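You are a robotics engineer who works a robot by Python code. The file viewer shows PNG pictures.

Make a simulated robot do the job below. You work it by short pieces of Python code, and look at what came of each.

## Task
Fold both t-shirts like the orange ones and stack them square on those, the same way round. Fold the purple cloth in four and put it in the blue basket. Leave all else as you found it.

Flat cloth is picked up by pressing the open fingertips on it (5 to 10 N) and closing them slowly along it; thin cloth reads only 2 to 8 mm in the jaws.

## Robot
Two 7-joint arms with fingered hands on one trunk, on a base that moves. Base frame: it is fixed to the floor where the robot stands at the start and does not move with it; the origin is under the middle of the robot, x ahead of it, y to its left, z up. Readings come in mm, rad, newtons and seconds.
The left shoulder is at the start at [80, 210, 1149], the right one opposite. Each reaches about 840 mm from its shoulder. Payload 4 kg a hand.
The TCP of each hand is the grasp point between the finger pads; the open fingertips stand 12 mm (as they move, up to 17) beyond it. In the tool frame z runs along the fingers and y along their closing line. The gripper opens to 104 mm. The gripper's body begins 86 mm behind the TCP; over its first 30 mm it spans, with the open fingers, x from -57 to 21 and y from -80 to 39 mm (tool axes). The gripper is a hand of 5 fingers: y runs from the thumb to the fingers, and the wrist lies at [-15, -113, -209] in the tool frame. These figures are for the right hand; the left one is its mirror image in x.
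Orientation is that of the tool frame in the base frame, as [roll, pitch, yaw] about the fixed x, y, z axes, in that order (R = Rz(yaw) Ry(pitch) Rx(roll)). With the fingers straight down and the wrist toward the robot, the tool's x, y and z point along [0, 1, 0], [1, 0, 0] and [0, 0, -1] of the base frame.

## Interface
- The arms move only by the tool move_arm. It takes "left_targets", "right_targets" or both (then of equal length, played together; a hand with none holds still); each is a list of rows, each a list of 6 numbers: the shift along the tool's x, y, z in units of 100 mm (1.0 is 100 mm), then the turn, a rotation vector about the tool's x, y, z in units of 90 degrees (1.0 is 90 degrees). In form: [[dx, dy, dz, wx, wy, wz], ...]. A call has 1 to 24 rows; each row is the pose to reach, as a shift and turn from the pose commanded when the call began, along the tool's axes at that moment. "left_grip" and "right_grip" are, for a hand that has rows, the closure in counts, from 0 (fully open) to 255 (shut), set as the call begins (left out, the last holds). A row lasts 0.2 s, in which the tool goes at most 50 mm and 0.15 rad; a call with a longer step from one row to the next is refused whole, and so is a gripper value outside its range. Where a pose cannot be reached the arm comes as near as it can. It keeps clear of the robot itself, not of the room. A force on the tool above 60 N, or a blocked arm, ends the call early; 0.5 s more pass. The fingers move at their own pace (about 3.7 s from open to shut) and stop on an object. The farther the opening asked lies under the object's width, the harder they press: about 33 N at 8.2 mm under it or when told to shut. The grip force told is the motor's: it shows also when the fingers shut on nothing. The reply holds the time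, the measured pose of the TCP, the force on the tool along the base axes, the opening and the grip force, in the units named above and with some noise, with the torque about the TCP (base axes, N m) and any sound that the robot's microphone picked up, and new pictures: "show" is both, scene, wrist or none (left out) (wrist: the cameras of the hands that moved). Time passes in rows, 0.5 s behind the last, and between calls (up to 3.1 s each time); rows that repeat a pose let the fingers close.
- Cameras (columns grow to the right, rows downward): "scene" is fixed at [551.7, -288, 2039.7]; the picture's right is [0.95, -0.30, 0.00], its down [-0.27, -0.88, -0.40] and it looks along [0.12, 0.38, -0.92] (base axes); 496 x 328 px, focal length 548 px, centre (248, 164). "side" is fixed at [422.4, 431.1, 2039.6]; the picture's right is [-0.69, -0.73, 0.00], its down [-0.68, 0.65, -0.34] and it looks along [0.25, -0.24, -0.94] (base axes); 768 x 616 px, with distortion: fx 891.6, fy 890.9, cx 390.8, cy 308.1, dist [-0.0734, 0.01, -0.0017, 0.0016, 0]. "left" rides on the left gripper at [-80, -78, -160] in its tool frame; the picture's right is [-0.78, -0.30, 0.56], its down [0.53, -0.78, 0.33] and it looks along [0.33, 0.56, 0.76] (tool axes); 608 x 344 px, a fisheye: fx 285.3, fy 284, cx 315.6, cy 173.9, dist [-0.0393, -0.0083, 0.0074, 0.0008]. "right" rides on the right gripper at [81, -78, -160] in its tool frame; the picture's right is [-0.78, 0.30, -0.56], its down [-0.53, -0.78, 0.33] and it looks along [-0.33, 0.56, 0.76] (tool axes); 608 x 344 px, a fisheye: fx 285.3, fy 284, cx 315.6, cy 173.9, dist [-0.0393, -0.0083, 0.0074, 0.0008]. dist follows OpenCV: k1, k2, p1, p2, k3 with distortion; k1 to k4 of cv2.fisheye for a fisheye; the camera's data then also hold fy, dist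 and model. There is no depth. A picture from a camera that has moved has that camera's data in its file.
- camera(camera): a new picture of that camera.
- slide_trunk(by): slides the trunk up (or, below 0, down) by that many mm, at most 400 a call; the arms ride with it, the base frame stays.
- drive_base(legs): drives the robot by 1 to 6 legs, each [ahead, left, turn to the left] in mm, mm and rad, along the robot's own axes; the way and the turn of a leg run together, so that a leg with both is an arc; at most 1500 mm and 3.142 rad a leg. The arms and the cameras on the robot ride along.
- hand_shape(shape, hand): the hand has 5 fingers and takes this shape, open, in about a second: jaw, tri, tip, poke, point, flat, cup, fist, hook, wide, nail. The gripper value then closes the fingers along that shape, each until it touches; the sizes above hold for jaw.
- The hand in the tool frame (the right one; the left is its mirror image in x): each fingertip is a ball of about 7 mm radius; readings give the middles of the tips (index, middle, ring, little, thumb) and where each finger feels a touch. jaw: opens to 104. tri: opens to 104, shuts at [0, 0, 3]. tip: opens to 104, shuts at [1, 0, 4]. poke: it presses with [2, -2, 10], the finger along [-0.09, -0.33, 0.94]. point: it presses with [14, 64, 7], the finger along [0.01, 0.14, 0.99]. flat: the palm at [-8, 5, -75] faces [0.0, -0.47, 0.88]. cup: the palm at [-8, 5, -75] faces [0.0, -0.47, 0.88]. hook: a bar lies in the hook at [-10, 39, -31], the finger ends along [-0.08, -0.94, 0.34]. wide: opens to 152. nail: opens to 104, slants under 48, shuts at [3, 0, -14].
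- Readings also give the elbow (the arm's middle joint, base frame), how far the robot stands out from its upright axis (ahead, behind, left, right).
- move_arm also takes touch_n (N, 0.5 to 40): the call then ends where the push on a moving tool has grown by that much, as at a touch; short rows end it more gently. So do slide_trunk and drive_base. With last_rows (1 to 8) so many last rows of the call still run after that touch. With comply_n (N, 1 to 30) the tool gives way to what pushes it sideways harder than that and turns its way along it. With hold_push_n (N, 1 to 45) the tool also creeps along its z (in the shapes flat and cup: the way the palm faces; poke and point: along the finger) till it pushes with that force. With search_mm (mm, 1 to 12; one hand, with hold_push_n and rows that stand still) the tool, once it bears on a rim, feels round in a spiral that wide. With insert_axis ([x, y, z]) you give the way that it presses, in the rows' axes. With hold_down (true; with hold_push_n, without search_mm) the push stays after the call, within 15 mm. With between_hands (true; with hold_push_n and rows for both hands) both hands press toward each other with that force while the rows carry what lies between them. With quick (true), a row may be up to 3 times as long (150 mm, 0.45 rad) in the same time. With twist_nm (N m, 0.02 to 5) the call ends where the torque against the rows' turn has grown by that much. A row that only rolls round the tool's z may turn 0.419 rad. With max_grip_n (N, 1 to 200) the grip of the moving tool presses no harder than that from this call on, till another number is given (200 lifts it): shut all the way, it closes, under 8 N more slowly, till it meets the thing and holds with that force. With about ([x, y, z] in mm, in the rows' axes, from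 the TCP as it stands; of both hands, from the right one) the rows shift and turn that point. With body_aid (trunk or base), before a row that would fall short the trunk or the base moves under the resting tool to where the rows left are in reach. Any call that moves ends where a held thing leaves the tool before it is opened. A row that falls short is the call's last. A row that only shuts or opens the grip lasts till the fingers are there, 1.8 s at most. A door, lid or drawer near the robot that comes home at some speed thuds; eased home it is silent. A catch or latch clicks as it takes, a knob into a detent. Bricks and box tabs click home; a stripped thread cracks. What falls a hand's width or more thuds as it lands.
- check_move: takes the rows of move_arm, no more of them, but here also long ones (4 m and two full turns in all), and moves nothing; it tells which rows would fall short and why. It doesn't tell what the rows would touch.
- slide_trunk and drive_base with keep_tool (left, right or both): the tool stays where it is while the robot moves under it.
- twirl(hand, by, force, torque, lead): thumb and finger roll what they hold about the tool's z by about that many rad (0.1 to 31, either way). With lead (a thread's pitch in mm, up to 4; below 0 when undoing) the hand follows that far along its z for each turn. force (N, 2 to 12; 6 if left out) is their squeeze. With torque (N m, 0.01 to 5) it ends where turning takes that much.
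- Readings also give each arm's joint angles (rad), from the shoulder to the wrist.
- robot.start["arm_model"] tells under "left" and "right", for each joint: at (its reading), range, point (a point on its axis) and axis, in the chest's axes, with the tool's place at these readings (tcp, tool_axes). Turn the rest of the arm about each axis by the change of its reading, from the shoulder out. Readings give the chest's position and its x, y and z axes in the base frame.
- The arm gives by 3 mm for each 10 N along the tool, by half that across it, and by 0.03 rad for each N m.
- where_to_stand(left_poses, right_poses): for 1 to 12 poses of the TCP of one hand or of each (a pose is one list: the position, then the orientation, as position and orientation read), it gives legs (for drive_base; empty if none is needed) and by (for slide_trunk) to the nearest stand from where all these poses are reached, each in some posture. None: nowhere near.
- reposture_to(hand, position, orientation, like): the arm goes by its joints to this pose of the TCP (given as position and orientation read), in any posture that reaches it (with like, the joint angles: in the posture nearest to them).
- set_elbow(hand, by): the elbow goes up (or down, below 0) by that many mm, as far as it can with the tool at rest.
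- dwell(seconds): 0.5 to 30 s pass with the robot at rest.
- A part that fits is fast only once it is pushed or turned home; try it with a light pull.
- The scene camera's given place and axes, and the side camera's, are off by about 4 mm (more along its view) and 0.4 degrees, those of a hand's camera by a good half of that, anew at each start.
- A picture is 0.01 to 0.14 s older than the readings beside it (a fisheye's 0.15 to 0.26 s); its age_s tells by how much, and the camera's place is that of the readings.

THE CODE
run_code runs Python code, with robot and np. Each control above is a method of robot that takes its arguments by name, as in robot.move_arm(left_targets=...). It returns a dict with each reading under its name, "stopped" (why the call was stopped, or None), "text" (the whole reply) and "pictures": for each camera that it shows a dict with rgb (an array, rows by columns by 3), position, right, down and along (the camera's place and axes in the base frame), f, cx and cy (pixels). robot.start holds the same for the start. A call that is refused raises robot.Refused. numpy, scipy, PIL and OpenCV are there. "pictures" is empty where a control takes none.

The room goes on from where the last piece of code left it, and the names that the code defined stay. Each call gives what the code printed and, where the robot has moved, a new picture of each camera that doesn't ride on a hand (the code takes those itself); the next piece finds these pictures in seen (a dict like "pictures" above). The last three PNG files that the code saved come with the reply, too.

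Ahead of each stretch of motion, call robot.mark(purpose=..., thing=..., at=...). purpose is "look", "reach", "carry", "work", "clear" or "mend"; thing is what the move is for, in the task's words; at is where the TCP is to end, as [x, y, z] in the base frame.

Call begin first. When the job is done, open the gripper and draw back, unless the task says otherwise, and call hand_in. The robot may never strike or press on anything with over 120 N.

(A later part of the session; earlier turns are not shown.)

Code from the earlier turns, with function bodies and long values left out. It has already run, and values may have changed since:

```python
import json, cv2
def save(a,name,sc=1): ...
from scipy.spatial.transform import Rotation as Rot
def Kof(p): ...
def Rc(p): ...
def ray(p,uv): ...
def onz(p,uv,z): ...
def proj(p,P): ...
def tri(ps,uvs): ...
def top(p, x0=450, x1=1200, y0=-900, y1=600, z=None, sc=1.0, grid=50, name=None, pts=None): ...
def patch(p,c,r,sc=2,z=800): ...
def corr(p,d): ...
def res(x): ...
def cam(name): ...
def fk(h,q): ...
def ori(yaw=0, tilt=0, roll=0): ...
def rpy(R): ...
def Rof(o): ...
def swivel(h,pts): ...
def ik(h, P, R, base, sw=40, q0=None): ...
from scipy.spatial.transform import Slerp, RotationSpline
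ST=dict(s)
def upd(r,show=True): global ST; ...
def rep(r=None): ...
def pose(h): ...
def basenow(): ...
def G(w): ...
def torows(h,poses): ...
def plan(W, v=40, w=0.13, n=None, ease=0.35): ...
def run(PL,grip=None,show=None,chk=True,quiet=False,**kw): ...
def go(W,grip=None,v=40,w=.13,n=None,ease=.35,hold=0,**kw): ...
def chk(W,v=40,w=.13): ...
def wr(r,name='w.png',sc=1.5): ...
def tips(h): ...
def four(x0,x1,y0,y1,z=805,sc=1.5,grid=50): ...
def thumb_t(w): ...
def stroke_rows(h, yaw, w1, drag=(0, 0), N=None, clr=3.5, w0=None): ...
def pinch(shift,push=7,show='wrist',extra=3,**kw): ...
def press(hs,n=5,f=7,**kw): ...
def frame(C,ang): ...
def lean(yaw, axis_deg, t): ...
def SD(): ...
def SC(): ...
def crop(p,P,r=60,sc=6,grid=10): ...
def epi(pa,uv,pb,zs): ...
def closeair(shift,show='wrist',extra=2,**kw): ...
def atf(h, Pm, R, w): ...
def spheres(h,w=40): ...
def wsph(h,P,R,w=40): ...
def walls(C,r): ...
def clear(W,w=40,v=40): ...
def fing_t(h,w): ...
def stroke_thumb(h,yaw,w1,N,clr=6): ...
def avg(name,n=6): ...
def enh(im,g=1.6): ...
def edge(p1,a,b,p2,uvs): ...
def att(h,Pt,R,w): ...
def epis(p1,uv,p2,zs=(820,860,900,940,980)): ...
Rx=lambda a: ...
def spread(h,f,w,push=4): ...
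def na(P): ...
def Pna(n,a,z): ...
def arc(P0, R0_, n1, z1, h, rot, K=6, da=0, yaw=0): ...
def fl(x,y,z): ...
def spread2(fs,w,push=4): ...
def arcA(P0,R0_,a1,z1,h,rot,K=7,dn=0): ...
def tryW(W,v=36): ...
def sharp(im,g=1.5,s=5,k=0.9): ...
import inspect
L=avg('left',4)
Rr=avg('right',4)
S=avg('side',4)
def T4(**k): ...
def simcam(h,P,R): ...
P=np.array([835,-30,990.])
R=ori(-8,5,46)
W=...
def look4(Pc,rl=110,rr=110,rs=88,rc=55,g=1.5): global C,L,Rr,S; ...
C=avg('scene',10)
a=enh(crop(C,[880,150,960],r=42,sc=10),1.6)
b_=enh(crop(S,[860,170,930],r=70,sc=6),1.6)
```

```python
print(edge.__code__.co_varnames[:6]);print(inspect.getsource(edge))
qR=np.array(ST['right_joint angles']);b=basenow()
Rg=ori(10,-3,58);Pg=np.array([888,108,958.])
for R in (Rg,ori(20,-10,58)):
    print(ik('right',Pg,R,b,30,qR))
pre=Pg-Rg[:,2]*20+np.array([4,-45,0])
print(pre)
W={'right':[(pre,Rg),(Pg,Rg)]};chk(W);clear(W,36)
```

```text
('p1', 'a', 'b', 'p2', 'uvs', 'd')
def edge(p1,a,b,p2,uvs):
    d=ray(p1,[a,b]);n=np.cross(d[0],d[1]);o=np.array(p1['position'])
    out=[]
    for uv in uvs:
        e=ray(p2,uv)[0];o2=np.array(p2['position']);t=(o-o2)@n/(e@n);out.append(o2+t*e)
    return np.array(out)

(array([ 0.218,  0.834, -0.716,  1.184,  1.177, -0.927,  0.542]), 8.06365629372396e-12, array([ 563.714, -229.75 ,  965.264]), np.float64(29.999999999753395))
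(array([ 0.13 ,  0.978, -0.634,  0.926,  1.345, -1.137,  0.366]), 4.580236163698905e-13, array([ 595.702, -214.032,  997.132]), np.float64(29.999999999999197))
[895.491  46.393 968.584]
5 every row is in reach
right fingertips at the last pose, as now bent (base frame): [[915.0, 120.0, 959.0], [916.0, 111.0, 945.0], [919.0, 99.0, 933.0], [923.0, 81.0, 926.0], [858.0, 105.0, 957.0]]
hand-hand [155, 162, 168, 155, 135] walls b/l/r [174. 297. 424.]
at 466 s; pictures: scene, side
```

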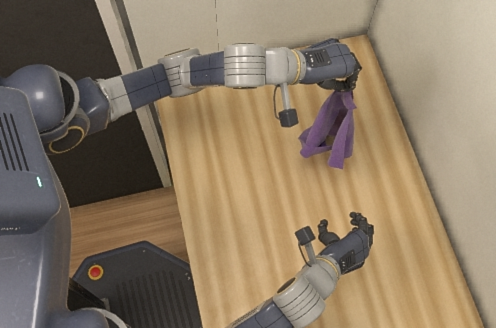

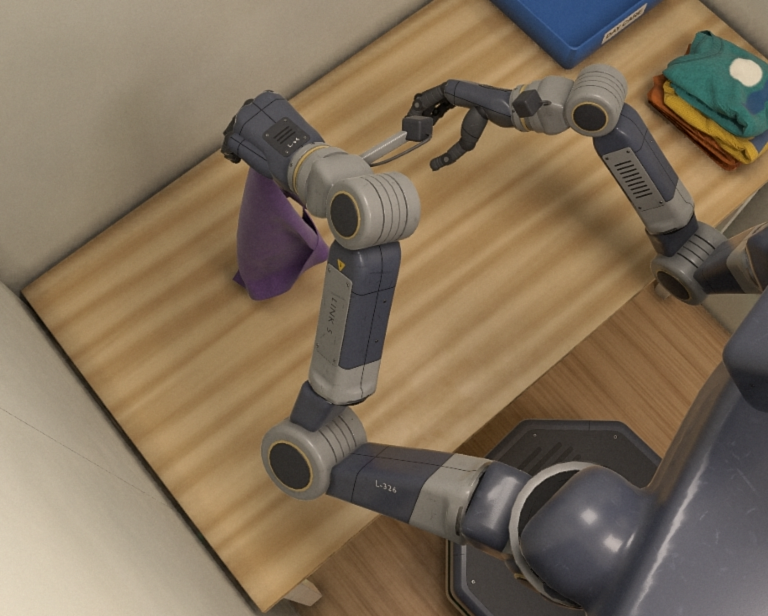

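```python
Rg=ori(12,-3,65);Pg=np.array([888,108,958.])
robot.mark(purpose='reach',thing='purple cloth, second corner',at=Pg.tolist())
pre=Pg+np.array([10,-52,8])
r=go({'right':[(pre,Rg)]},grip={'right':36},v=26,ease=.6)
look4([890,110,955],60,70,50,42,1.6)
print(tips('right').round(0))
```

```text
t 467.2 stopped None base [281.4, 39.9, 0.001] chest [285.5, 38.7, 1177.3]
  l [899.8, 169.1, 1159.1] F [-0.5, 2.1, -0.3] w 0.0 g 15.6 el [616.0, 354.0, 1057.0] q [0.34, 1.21, -0.69, 1.72, 0.3, -1.59, 0.59]
  r [897.9, 56.4, 966.0] F [-3.9, 2.4, -0.4] w 35.6 g 0.1 el [550.0, -205.0, 945.0] q [0.14, 0.75, -0.31, 1.14, 1.2, -1.14, 0.31]
   {"right joints allow a turn about the tool's z of": [1.745, -1.047], 'stops so far': 1}
[[921.  68. 968.]
 [922.  61. 952.]
 [924.  49. 940.]
 [930.  34. 931.]
 [873.  54. 966.]]
at 467 s; pictures: scene, side, t1.png, t2.png
```

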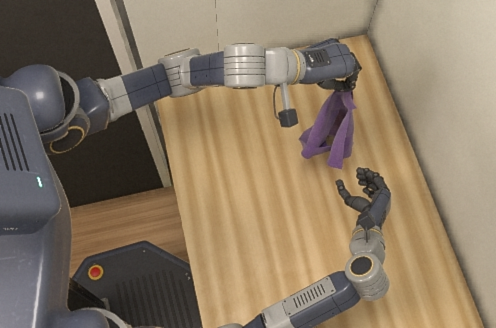

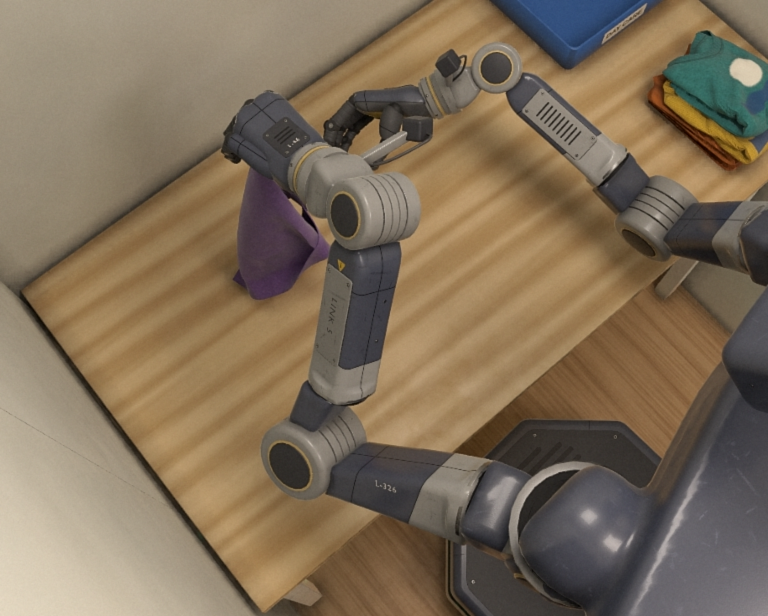

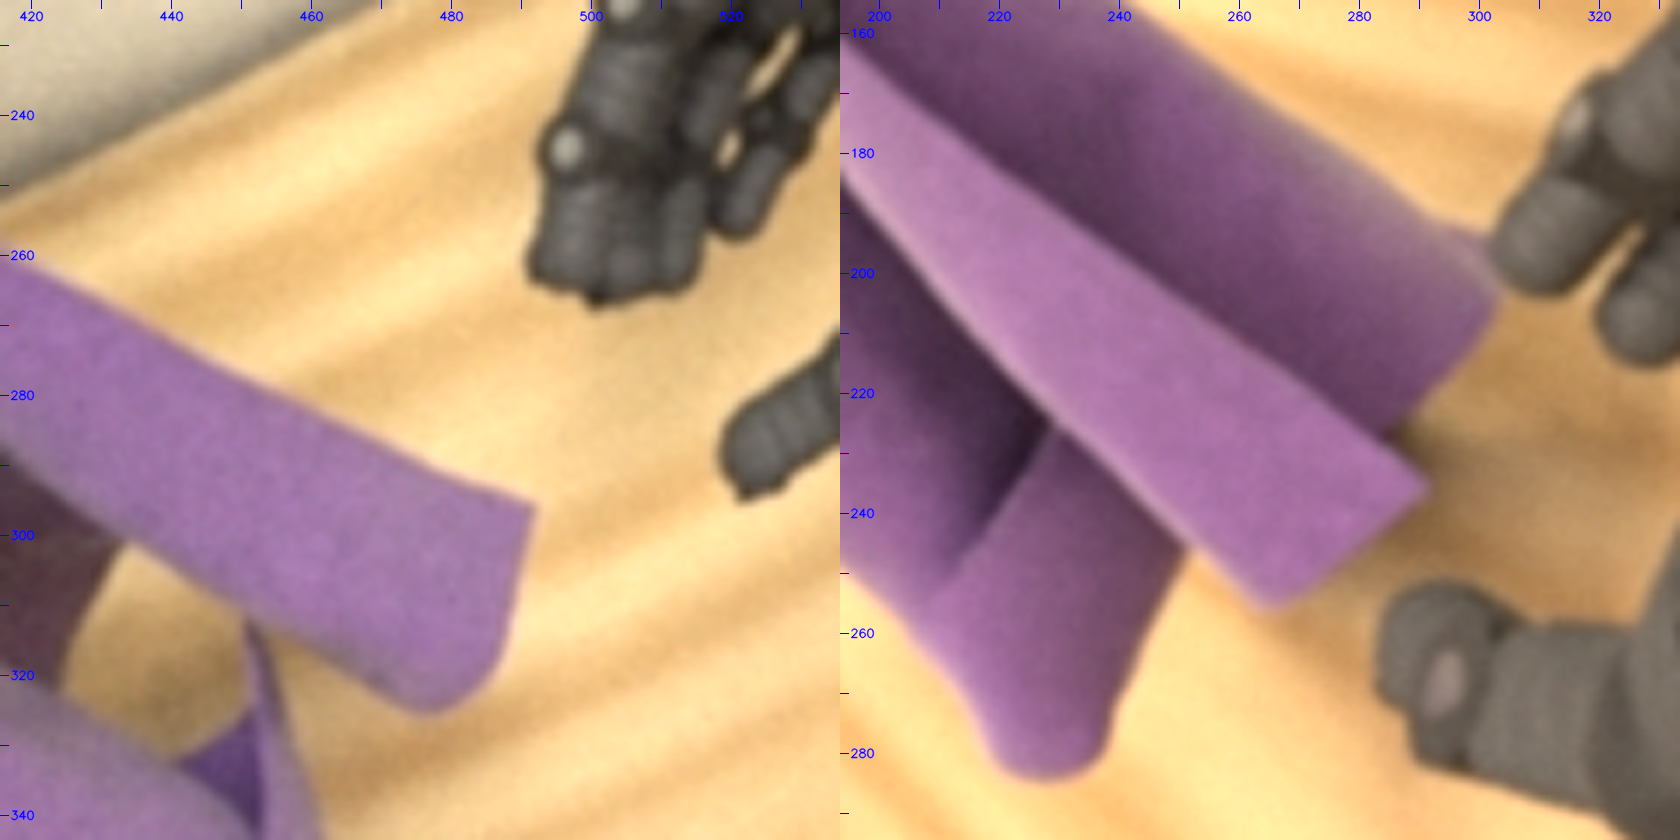

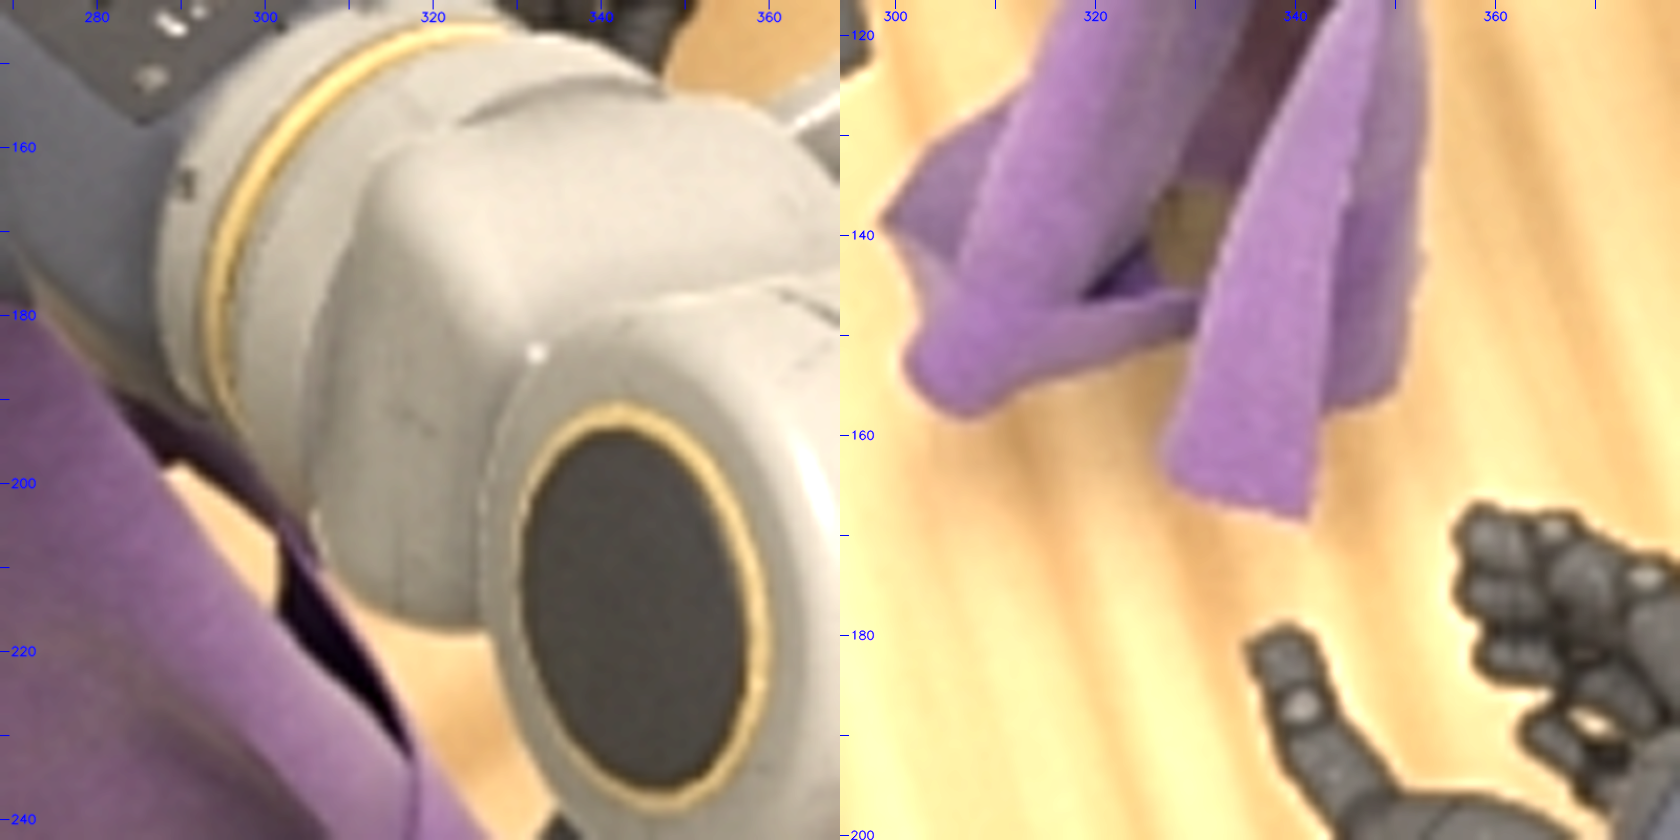

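```python
C1=T4(L=(491.5,296),R=(291,236),C=(341.5,168.3))
T4(R=(291,236),C=(341.5,168.3));T4(R=(291,236),L=(491.5,296))
C2=T4(R=(265,256),C=(328,165))
print('free edge',edge(C,(341.5,168.3),(346,130),Rr,[(280,227),(270,219),(250,205),(220,183)]).round(0))
print('free edge L',edge(L,(478,290),(420,261),Rr,[(270,219),(250,205),(220,183)]).round(0))
print('bottom',edge(C,(341.5,168.3),(329,166),Rr,[(282,243),(274,249),(267,255)]).round(0))
T4(R=(303,205),C=(350,156))
for t in tips('right'): print(proj(L,t).round(0),proj(Rr,t).round(0),proj(C,t).round(0))
```

```text
{'L': (491.5, 296), 'R': (291, 236), 'C': (341.5, 168.3)} [894.  92. 942.] [1.1 1.6 0.7] dist to grip 231.0
{'R': (291, 236), 'C': (341.5, 168.3)} [894.  93. 940.] [1. 1.] dist to grip 232.0
{'R': (291, 236), 'L': (491.5, 296)} [894.  91. 942.] [1.3 1.3] dist to grip 231.0
{'R': (265, 256), 'C': (328, 165)} [869. 109. 939.] [0.6 0.6] dist to grip 230.0
free edge [[ 893.   94.  955.]
 [ 894.   98.  964.]
 [ 894.  103.  985.]
 [ 894.  109. 1013.]]
free edge L [[ 894.   98.  964.]
 [ 894.  103.  984.]
 [ 894.  111. 1012.]]
bottom [[885.  99. 938.]
 [877. 103. 940.]
 [870. 107. 940.]]
{'R': (303, 205), 'C': (350, 156)} [935. 126. 909.] [0.7 0.7] dist to grip 256.0
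[[497. 260.]] [[312. 193.]] [[360. 170.]]
[[504. 262.]] [[330. 205.]] [[360. 176.]]
[[512. 260.]] [[350. 214.]] [[361. 183.]]
[[521. 253.]] [[374. 215.]] [[366. 189.]]
[[525. 286.]] [[297. 259.]] [[340. 183.]]
at 467 s; pictures: none, as the robot has not moved
```

```python
Rg=ori(34,-4,66);Pg=np.array([881,104,958.])
robot.mark(purpose='reach',thing='purple cloth, second corner',at=Pg.tolist())
W={'right':[(np.array([899,77,961.]),ori(28,-4,66)),(Pg,Rg)]}
chk(W);clear(W,32)
r=go(W,grip={'right':32},v=12,w=.08,ease=.6)
look4([885,105,955],50,60,50,35,1.6)
print(tips('right').round(0))
```

```text
4 every row is in reach
right fingertips at the last pose, as now bent (base frame): [[898.0, 123.0, 960.0], [901.0, 117.0, 945.0], [907.0, 108.0, 931.0], [918.0, 95.0, 922.0], [858.0, 92.0, 959.0]]
hand-hand [187, 184, 180, 168] walls b/l/r [149. 296. 447.]
t 469.2 stopped None base [281.4, 39.9, 0.001] chest [285.7, 38.9, 1177.3]
  l [900.0, 169.4, 1159.0] F [-1.5, 2.2, -0.5] w 0.0 g 15.8 el [616.0, 354.0, 1057.0] q [0.34, 1.21, -0.69, 1.72, 0.3, -1.59, 0.59]
  r [880.9, 104.5, 957.9] F [-5.2, 1.3, -0.2] w 33.1 g 0.2 el [606.0, -176.0, 1002.0] q [-0.0, 1.01, -0.28, 0.64, 1.42, -1.36, -0.06]
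   {"right joints allow a turn about the tool's z of": [1.396, -0.524], 'stops so far': 1}
[[897. 123. 960.]
 [899. 116. 945.]
 [905. 108. 931.]
 [917.  94. 922.]
 [859.  93. 958.]]
at 469 s; pictures: scene, side, t1.png, t2.png
```

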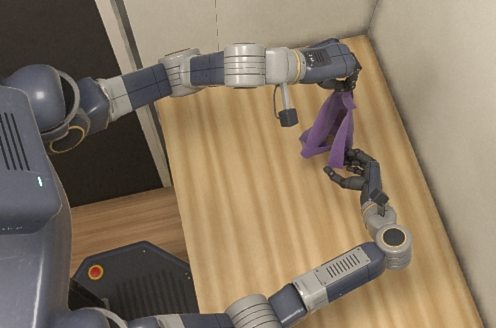

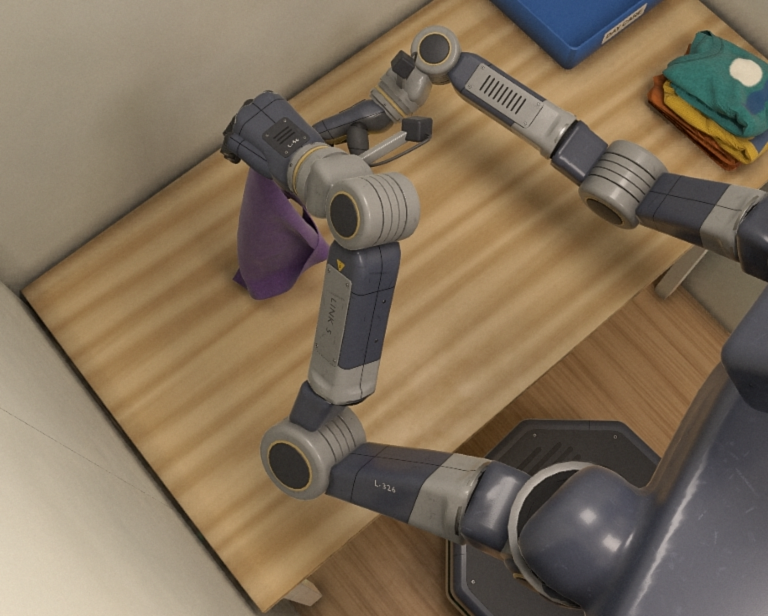

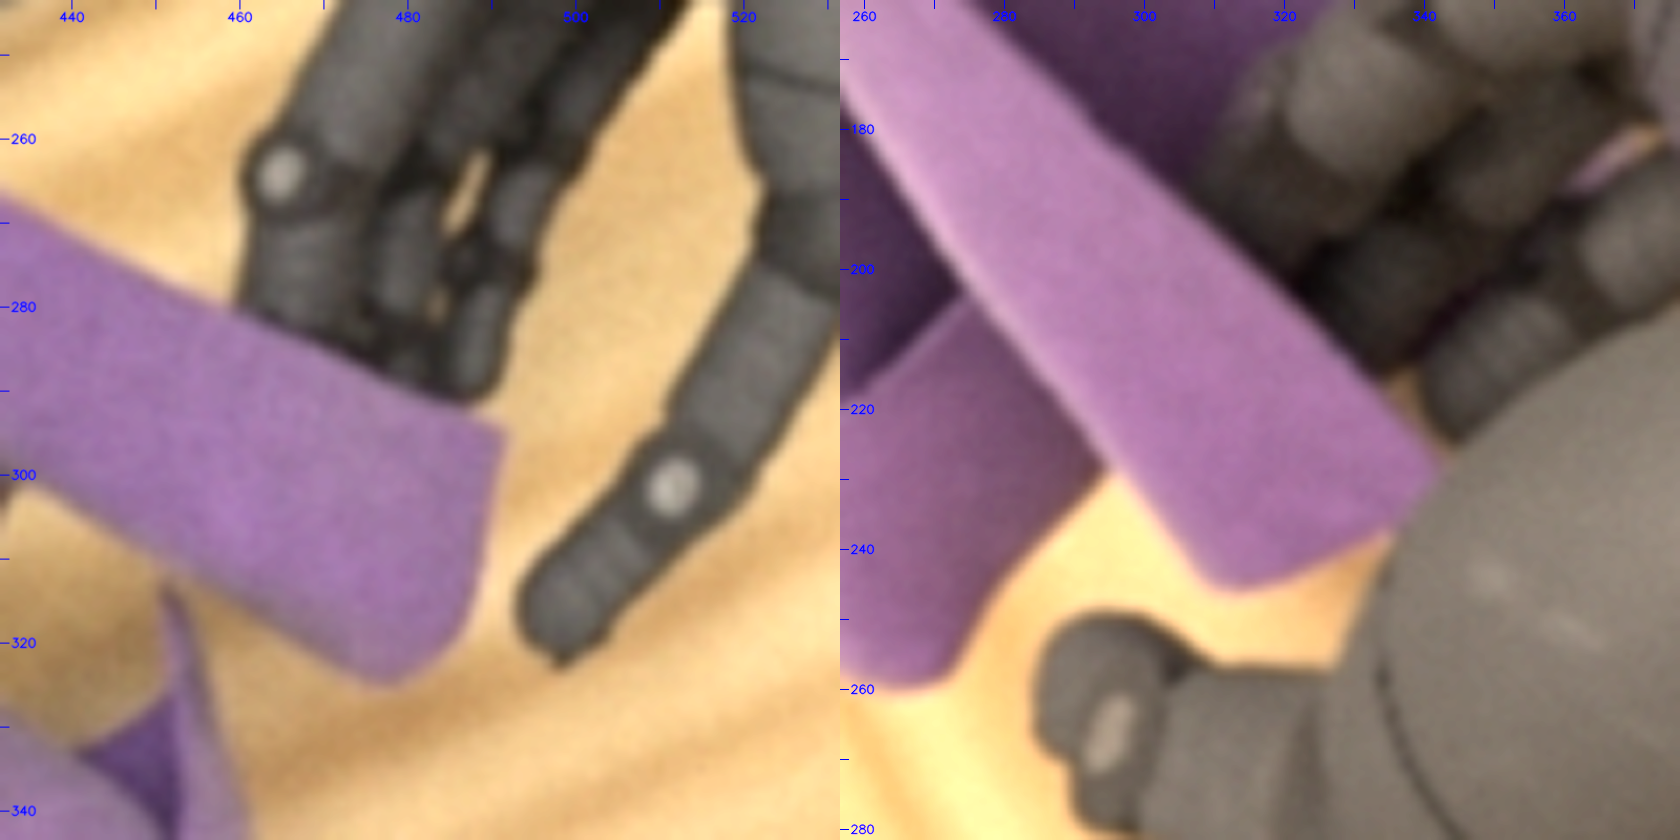

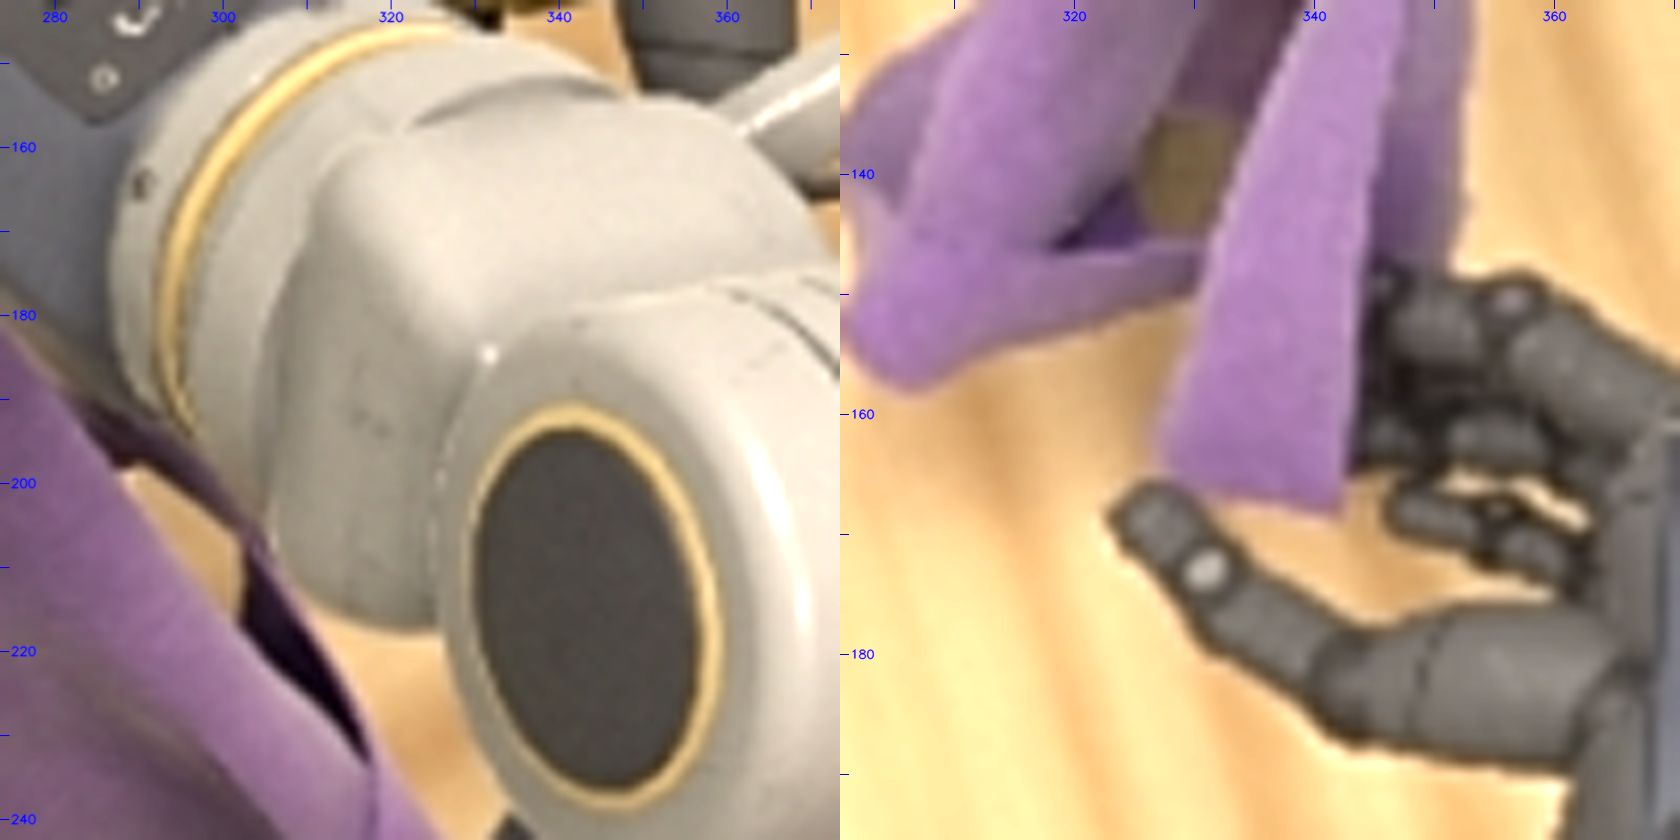

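```python
r=closeair({'right':0.05},show=None,max_grip_n=16)
print(ST['right_fingertips'])
look4([885,105,955],50,60,50,35,1.6)
```

```text
t 472.8 stopped None base [281.4, 39.9, 0.001] chest [285.7, 38.8, 1177.3]
  l [899.9, 169.2, 1159.0] F [-1.5, 2.1, -0.4] w 0.0 g 15.7 el [616.0, 354.0, 1057.0] q [0.34, 1.21, -0.69, 1.72, 0.3, -1.59, 0.59]
  r [881.7, 104.5, 958.2] F [-5.0, 1.4, -0.4] w 0.0 g 16.1 el [606.0, -176.0, 1003.0] q [-0.0, 1.01, -0.28, 0.63, 1.42, -1.36, -0.06]
   {"right joints allow a turn about the tool's z of": [1.396, -0.524], 'stops so far': 1}
[[9.8, 2.2, 3.5], [-11.3, 2.3, 3.8], [-27.5, -0.6, -0.1], [-43.0, 0.9, -11.4], [1.1, -6.0, 4.2]]
at 473 s; pictures: scene, side, t1.png, t2.png
```

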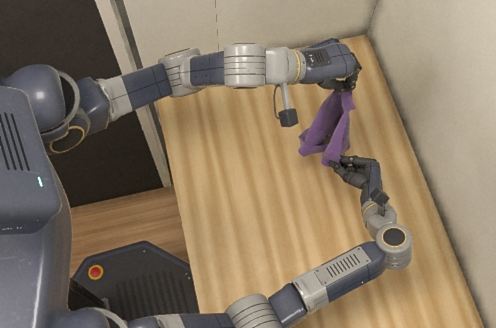

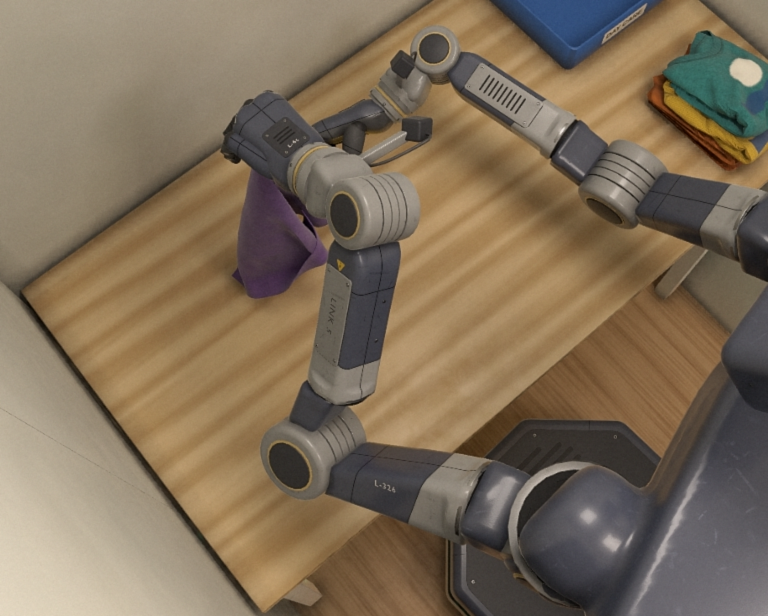

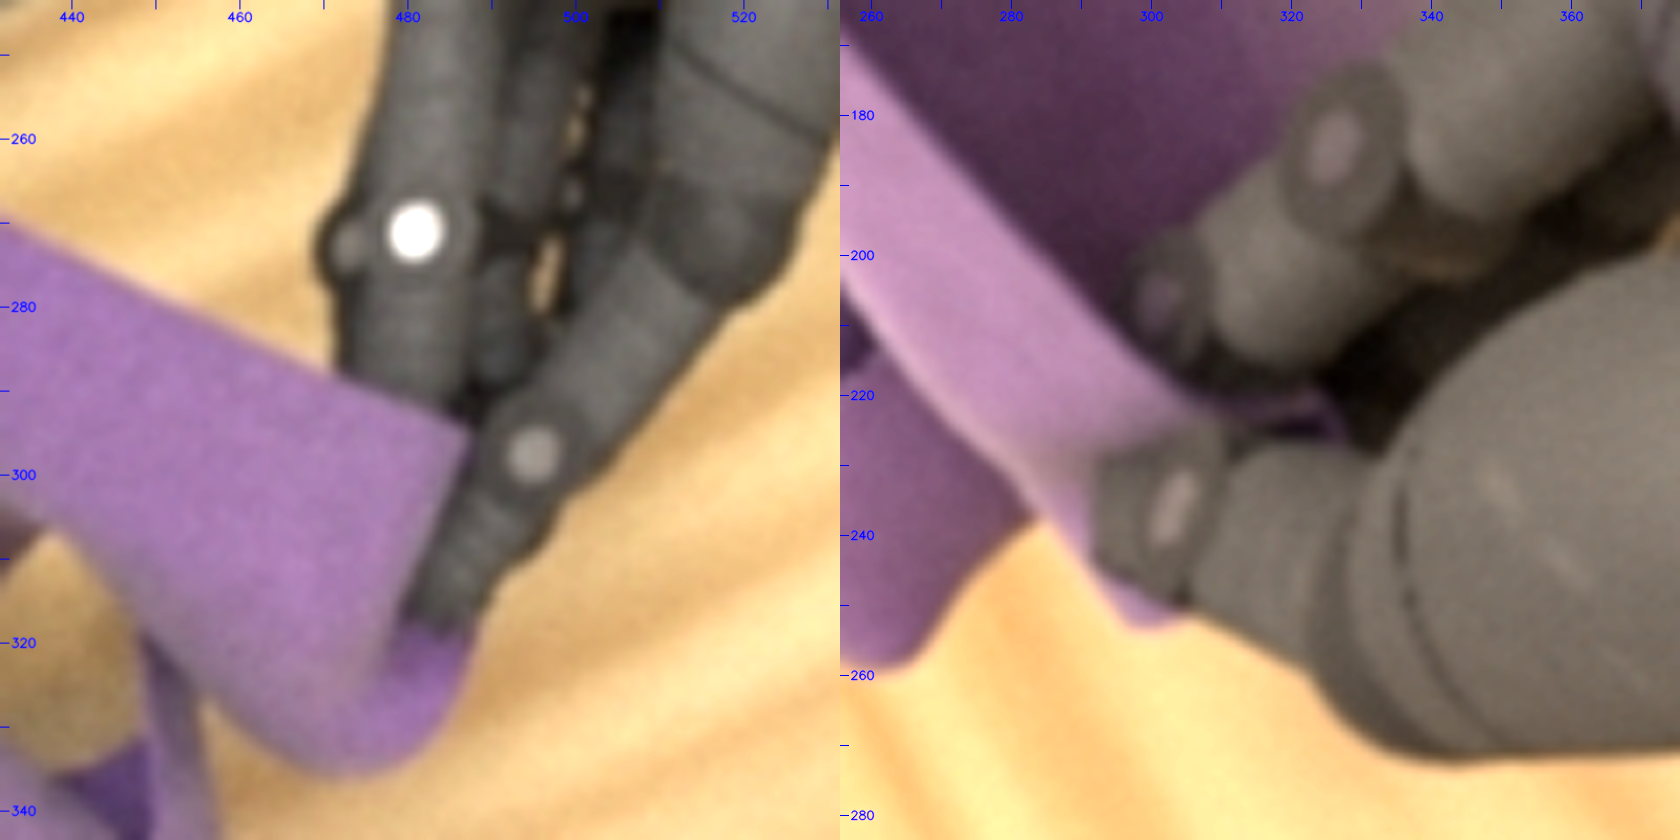

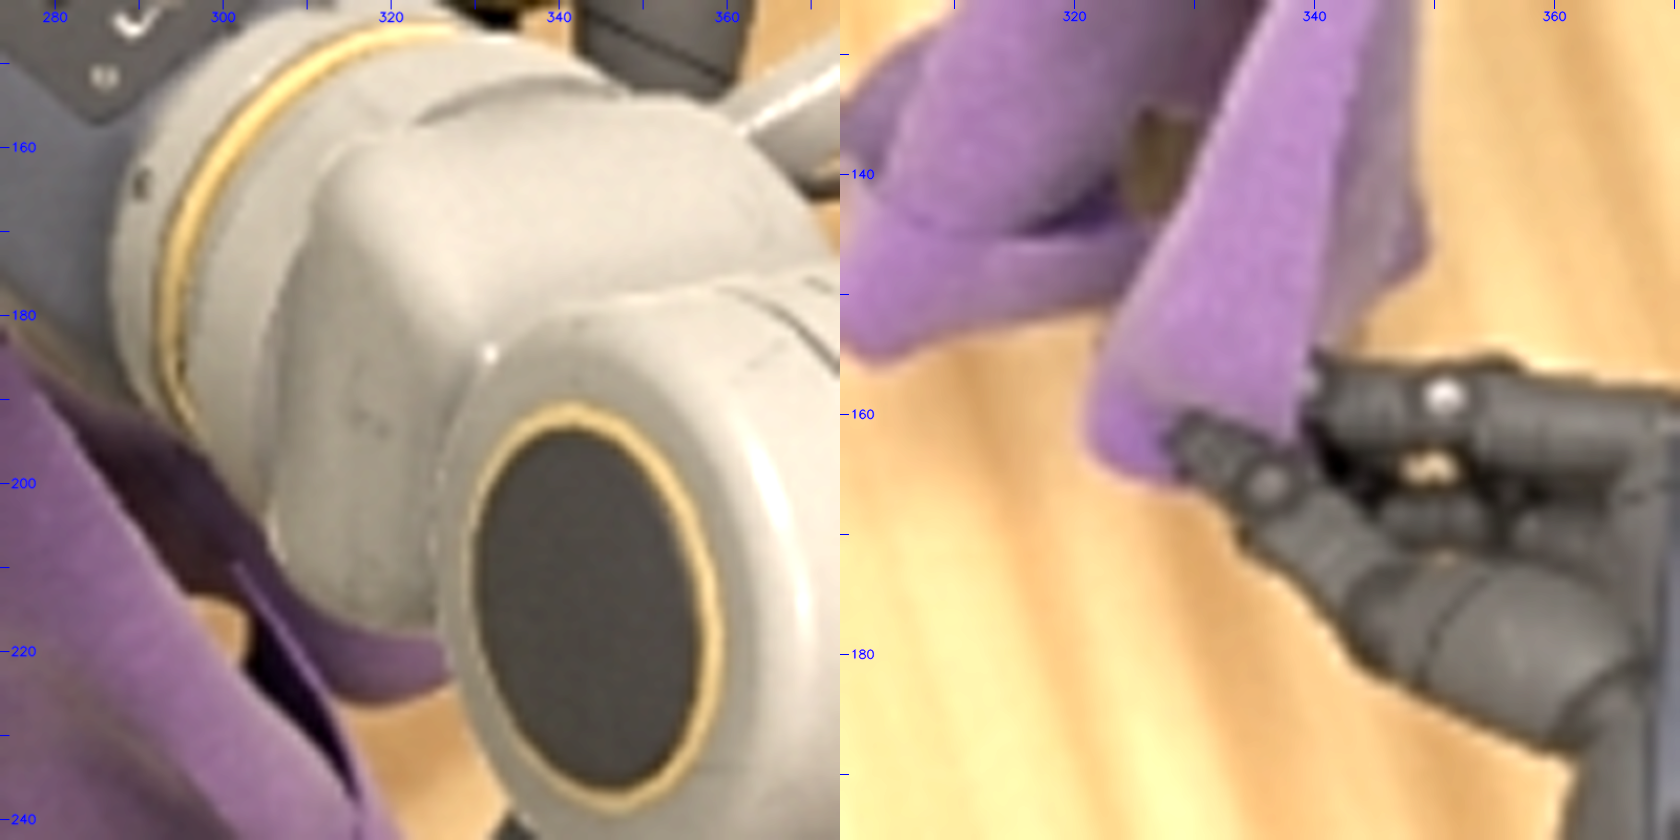

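```python
PL0,RL0=pose('left');PR0,RR0=pose('right')
PL1=np.array([850,165,1125.]);RL1=ori(-10,22,-12);RR1=ori(10,22,12)
W={'left':[],'right':[]}
d0=PR0-PL0;a0=np.arctan2(-d0[1],-d0[2]);print(np.degrees(a0),np.linalg.norm(d0))
for u in (.25,.5,.75,1):
    a=a0+(np.pi/2-a0)*u;pl=PL0+(PL1-PL0)*u;rad=205+5*u
    pr=pl+np.array([d0[0]*(1-u),-rad*np.sin(a),-rad*np.cos(a)])
    W['left'].append((pl,Slerp([0,1],Rot.from_matrix([RL0,RL1]))(u).as_matrix()))
    W['right'].append((pr,Slerp([0,1],Rot.from_matrix([RR0,RR1]))(u).as_matrix()))
tryW(W,22);clear(W,10,22)
print([np.round(p) for p,r in W['right']])
```

```text
17.859519627949492 211.74978158194162
11 every row is in reach
hand-hand [170, 169, 168, 164, 159, 153, 147, 140, 132, 125, 119] walls b/l/r [165. 228. 427.]
[array([874.,  47., 983.]), array([ 866.,   -1., 1020.]), array([ 858.,  -32., 1069.]), array([ 850.,  -45., 1125.])]
at 473 s; pictures: scene, side
```

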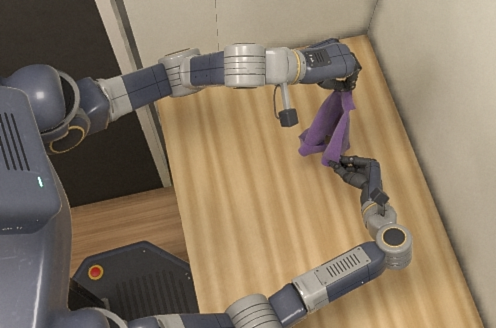

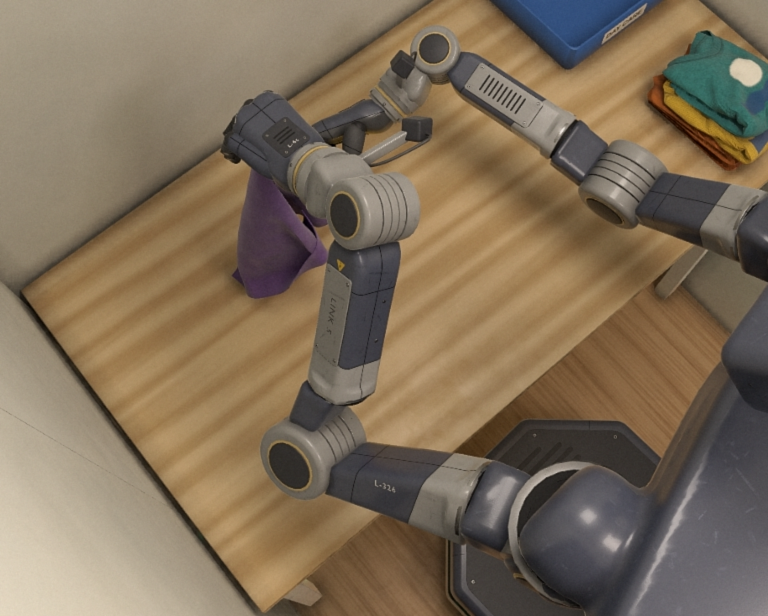

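```python
robot.mark(purpose='work',thing='purple cloth, spread it between the hands',at=[850,-45,1125])
r=go(W,v=22,ease=.7)
_=[cam('scene') for i in range(6)]
look4([850,60,1000],170,170,130,85,1.4)
print(ST['left_fingertips'],ST['right_fingertips'])
```

```text
t 475.9 stopped None base [281.4, 39.9, 0.001] chest [285.0, 38.7, 1177.6]
  l [850.1, 164.8, 1125.7] F [-0.4, -0.8, 2.0] w 0.0 g 15.9 el [581.0, 371.0, 1013.0] q [0.47, 1.05, -0.56, 1.84, 0.66, -1.56, 0.43]
  r [848.9, -44.3, 1125.1] F [0.3, 2.2, -0.4] w 0.0 g 16.2 el [595.0, -264.0, 1012.0] q [0.34, 1.04, -0.56, 1.85, 0.55, -1.58, 0.5]
   {"left joints allow a turn about the tool's z of": [2.967, -0.873], "right joints allow a turn about the tool's z of": [2.269, -3.142], 'stops so far': 1}
[[-1.9, 4.0, 3.3], [12.9, 3.1, 5.9], [27.6, -0.6, 0.8], [41.8, 2.3, -12.1], [0.1, -5.1, 3.9]] [[5.7, 4.4, 4.9], [-11.2, 1.0, 3.4], [-27.5, -0.6, -0.1], [-43.0, 0.9, -11.4], [-1.2, -5.6, 2.7]]
at 478 s; pictures: scene, side, t1.png, t2.png
```

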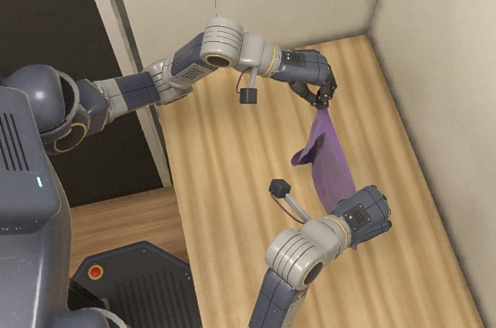

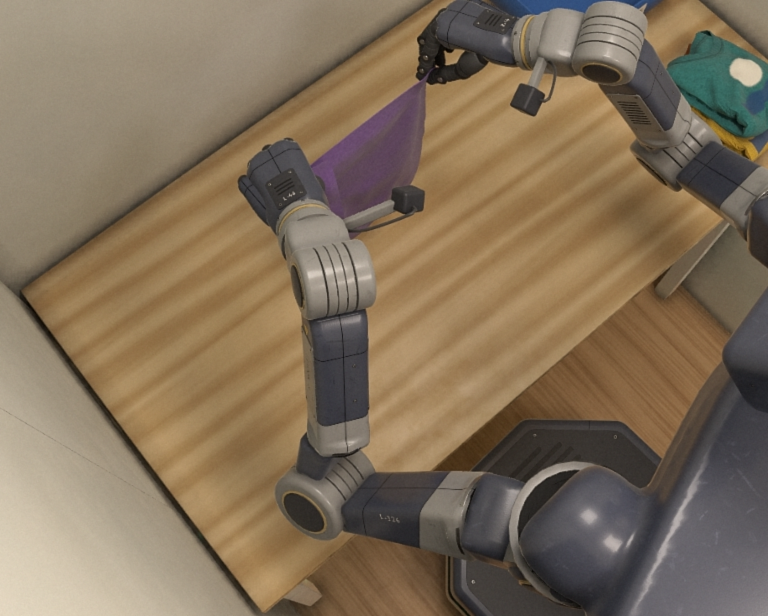

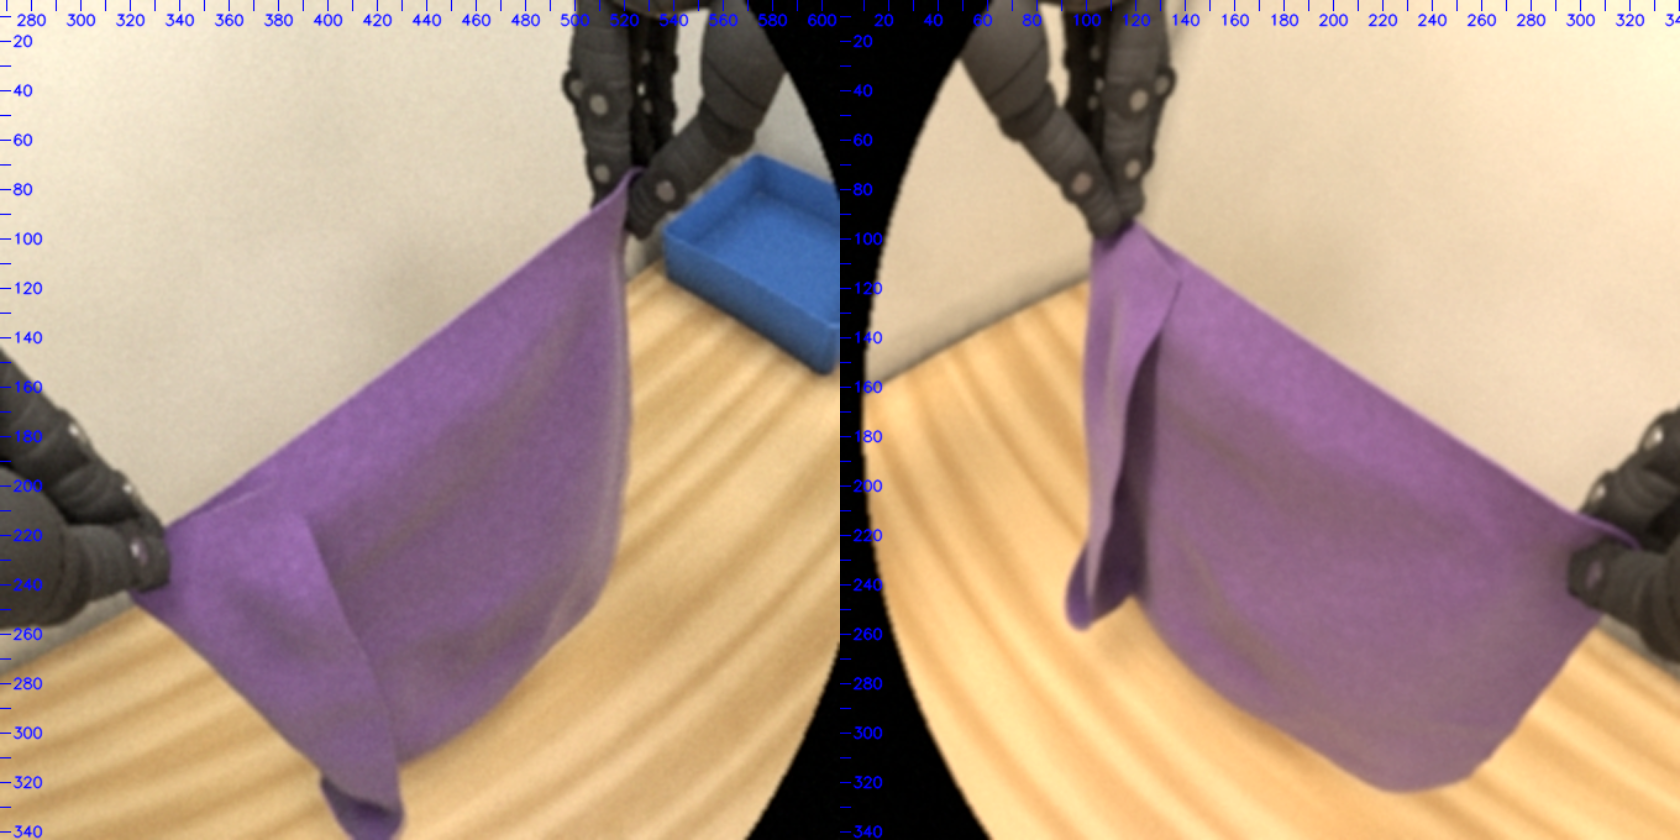

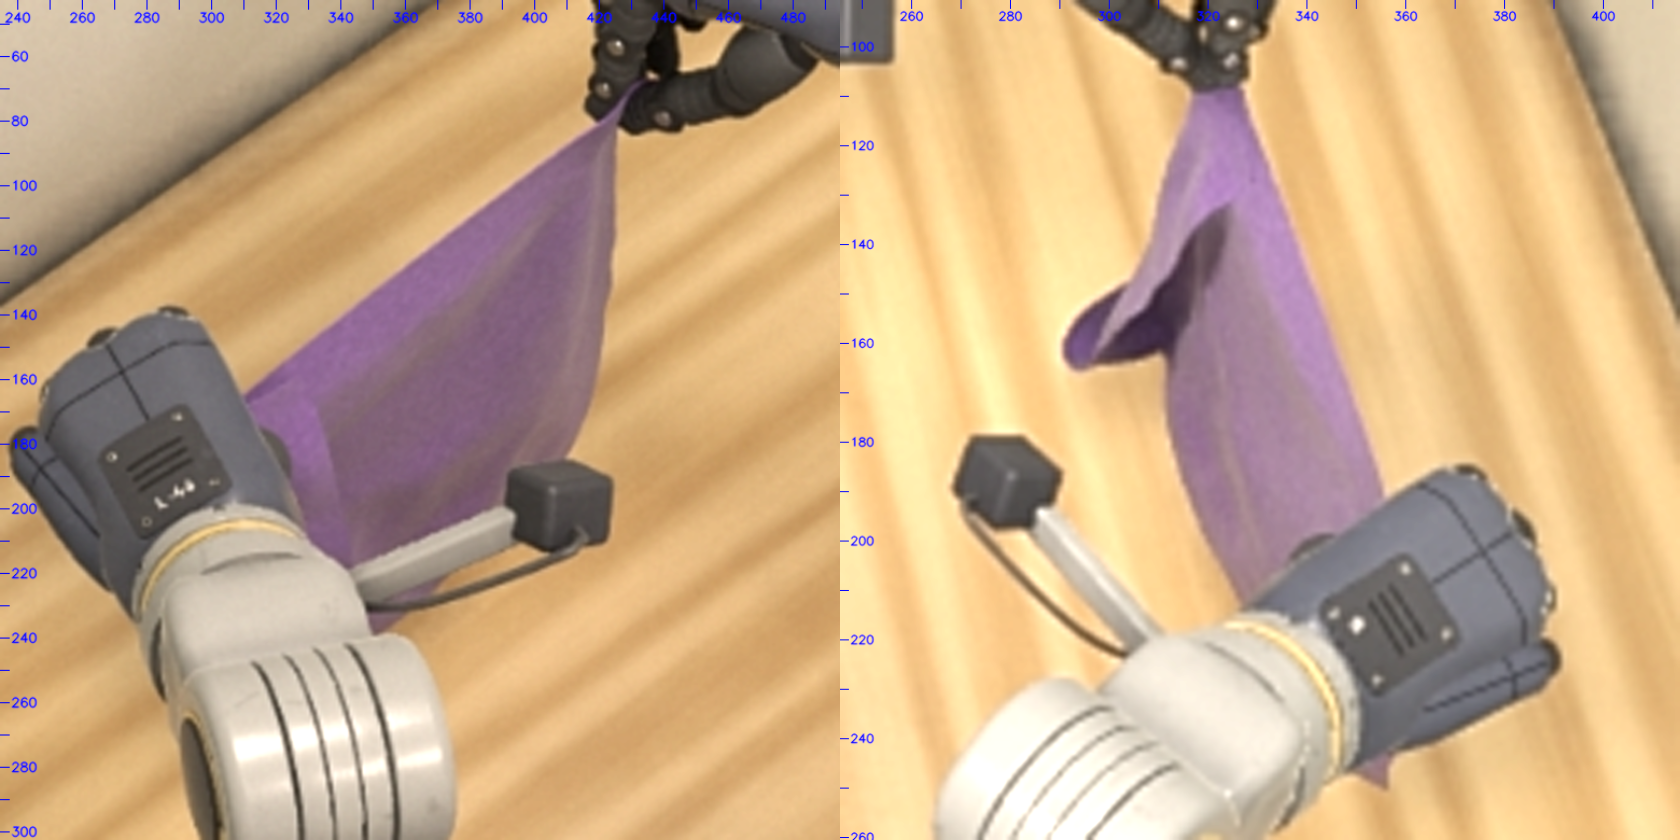

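```python
G_=T4(L=(391,210),R=(138,118),S=(333,166),C=(324,132))
def slp(Ra,Rb,u): return Slerp([0,1],Rot.from_matrix([Ra,Rb]))(u).as_matrix()
PL0,RL0=pose('left');PR0,RR0=pose('right')
PR1=np.array([870,-40,1185.]);RR1=ori(0,28,0);RL1=ori(-15,0,-55)
W={'left':[],'right':[]}
for u in (.25,.5,.75,1):
    a=np.radians(90-68*u);pr=PR0+(PR1-PR0)*u;rad=205-3*u
    pl=pr+np.array([0,rad*np.sin(a),-rad*np.cos(a)])
    W['left'].append((pl,slp(RL0,RL1,u)));W['right'].append((pr,slp(RR0,RR1,u)))
tryW(W,22);clear(W,10,22)
print([np.round(p) for p,r in W['left']])
b=basenow();qL=np.array(ST['left_joint angles'])
for sw in (15,30,45):print(ik('left',W['left'][-1][0],RL1,b,sw,qL))
```

```text
{'L': (391, 210), 'R': (138, 118), 'S': (333, 166), 'C': (324, 132)} [ 840.  117. 1112.] [1.4 7.3 3.9 4.7] dist to grip 51.0
9 every row is in reach
hand-hand [120, 122, 126, 129, 131, 133, 135, 138, 140] walls b/l/r [205. 200. 471.]
[array([ 854.,  152., 1080.]), array([ 859.,  127., 1041.]), array([ 865.,   87., 1012.]), array([870.,  36., 998.])]
(array([ 0.198,  0.789, -0.366,  1.296,  1.099, -1.273,  0.357]), 4.3138012089286373e-13, array([553.413, 295.265, 953.915]), np.float64(15.000000000000005))
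(array([ 0.383,  0.869, -0.7  ,  1.296,  1.285, -1.126,  0.419]), 4.175799639639711e-13, array([557.58 , 342.708, 973.351]), np.float64(29.999999999999996))
(array([ 0.514,  0.987, -0.988,  1.296,  1.477, -0.971,  0.453]), 2.466280371523589e-13, array([ 563.467,  383.398, 1004.265]), np.float64(45.00000000000001))
at 478 s; pictures: scene, side
```

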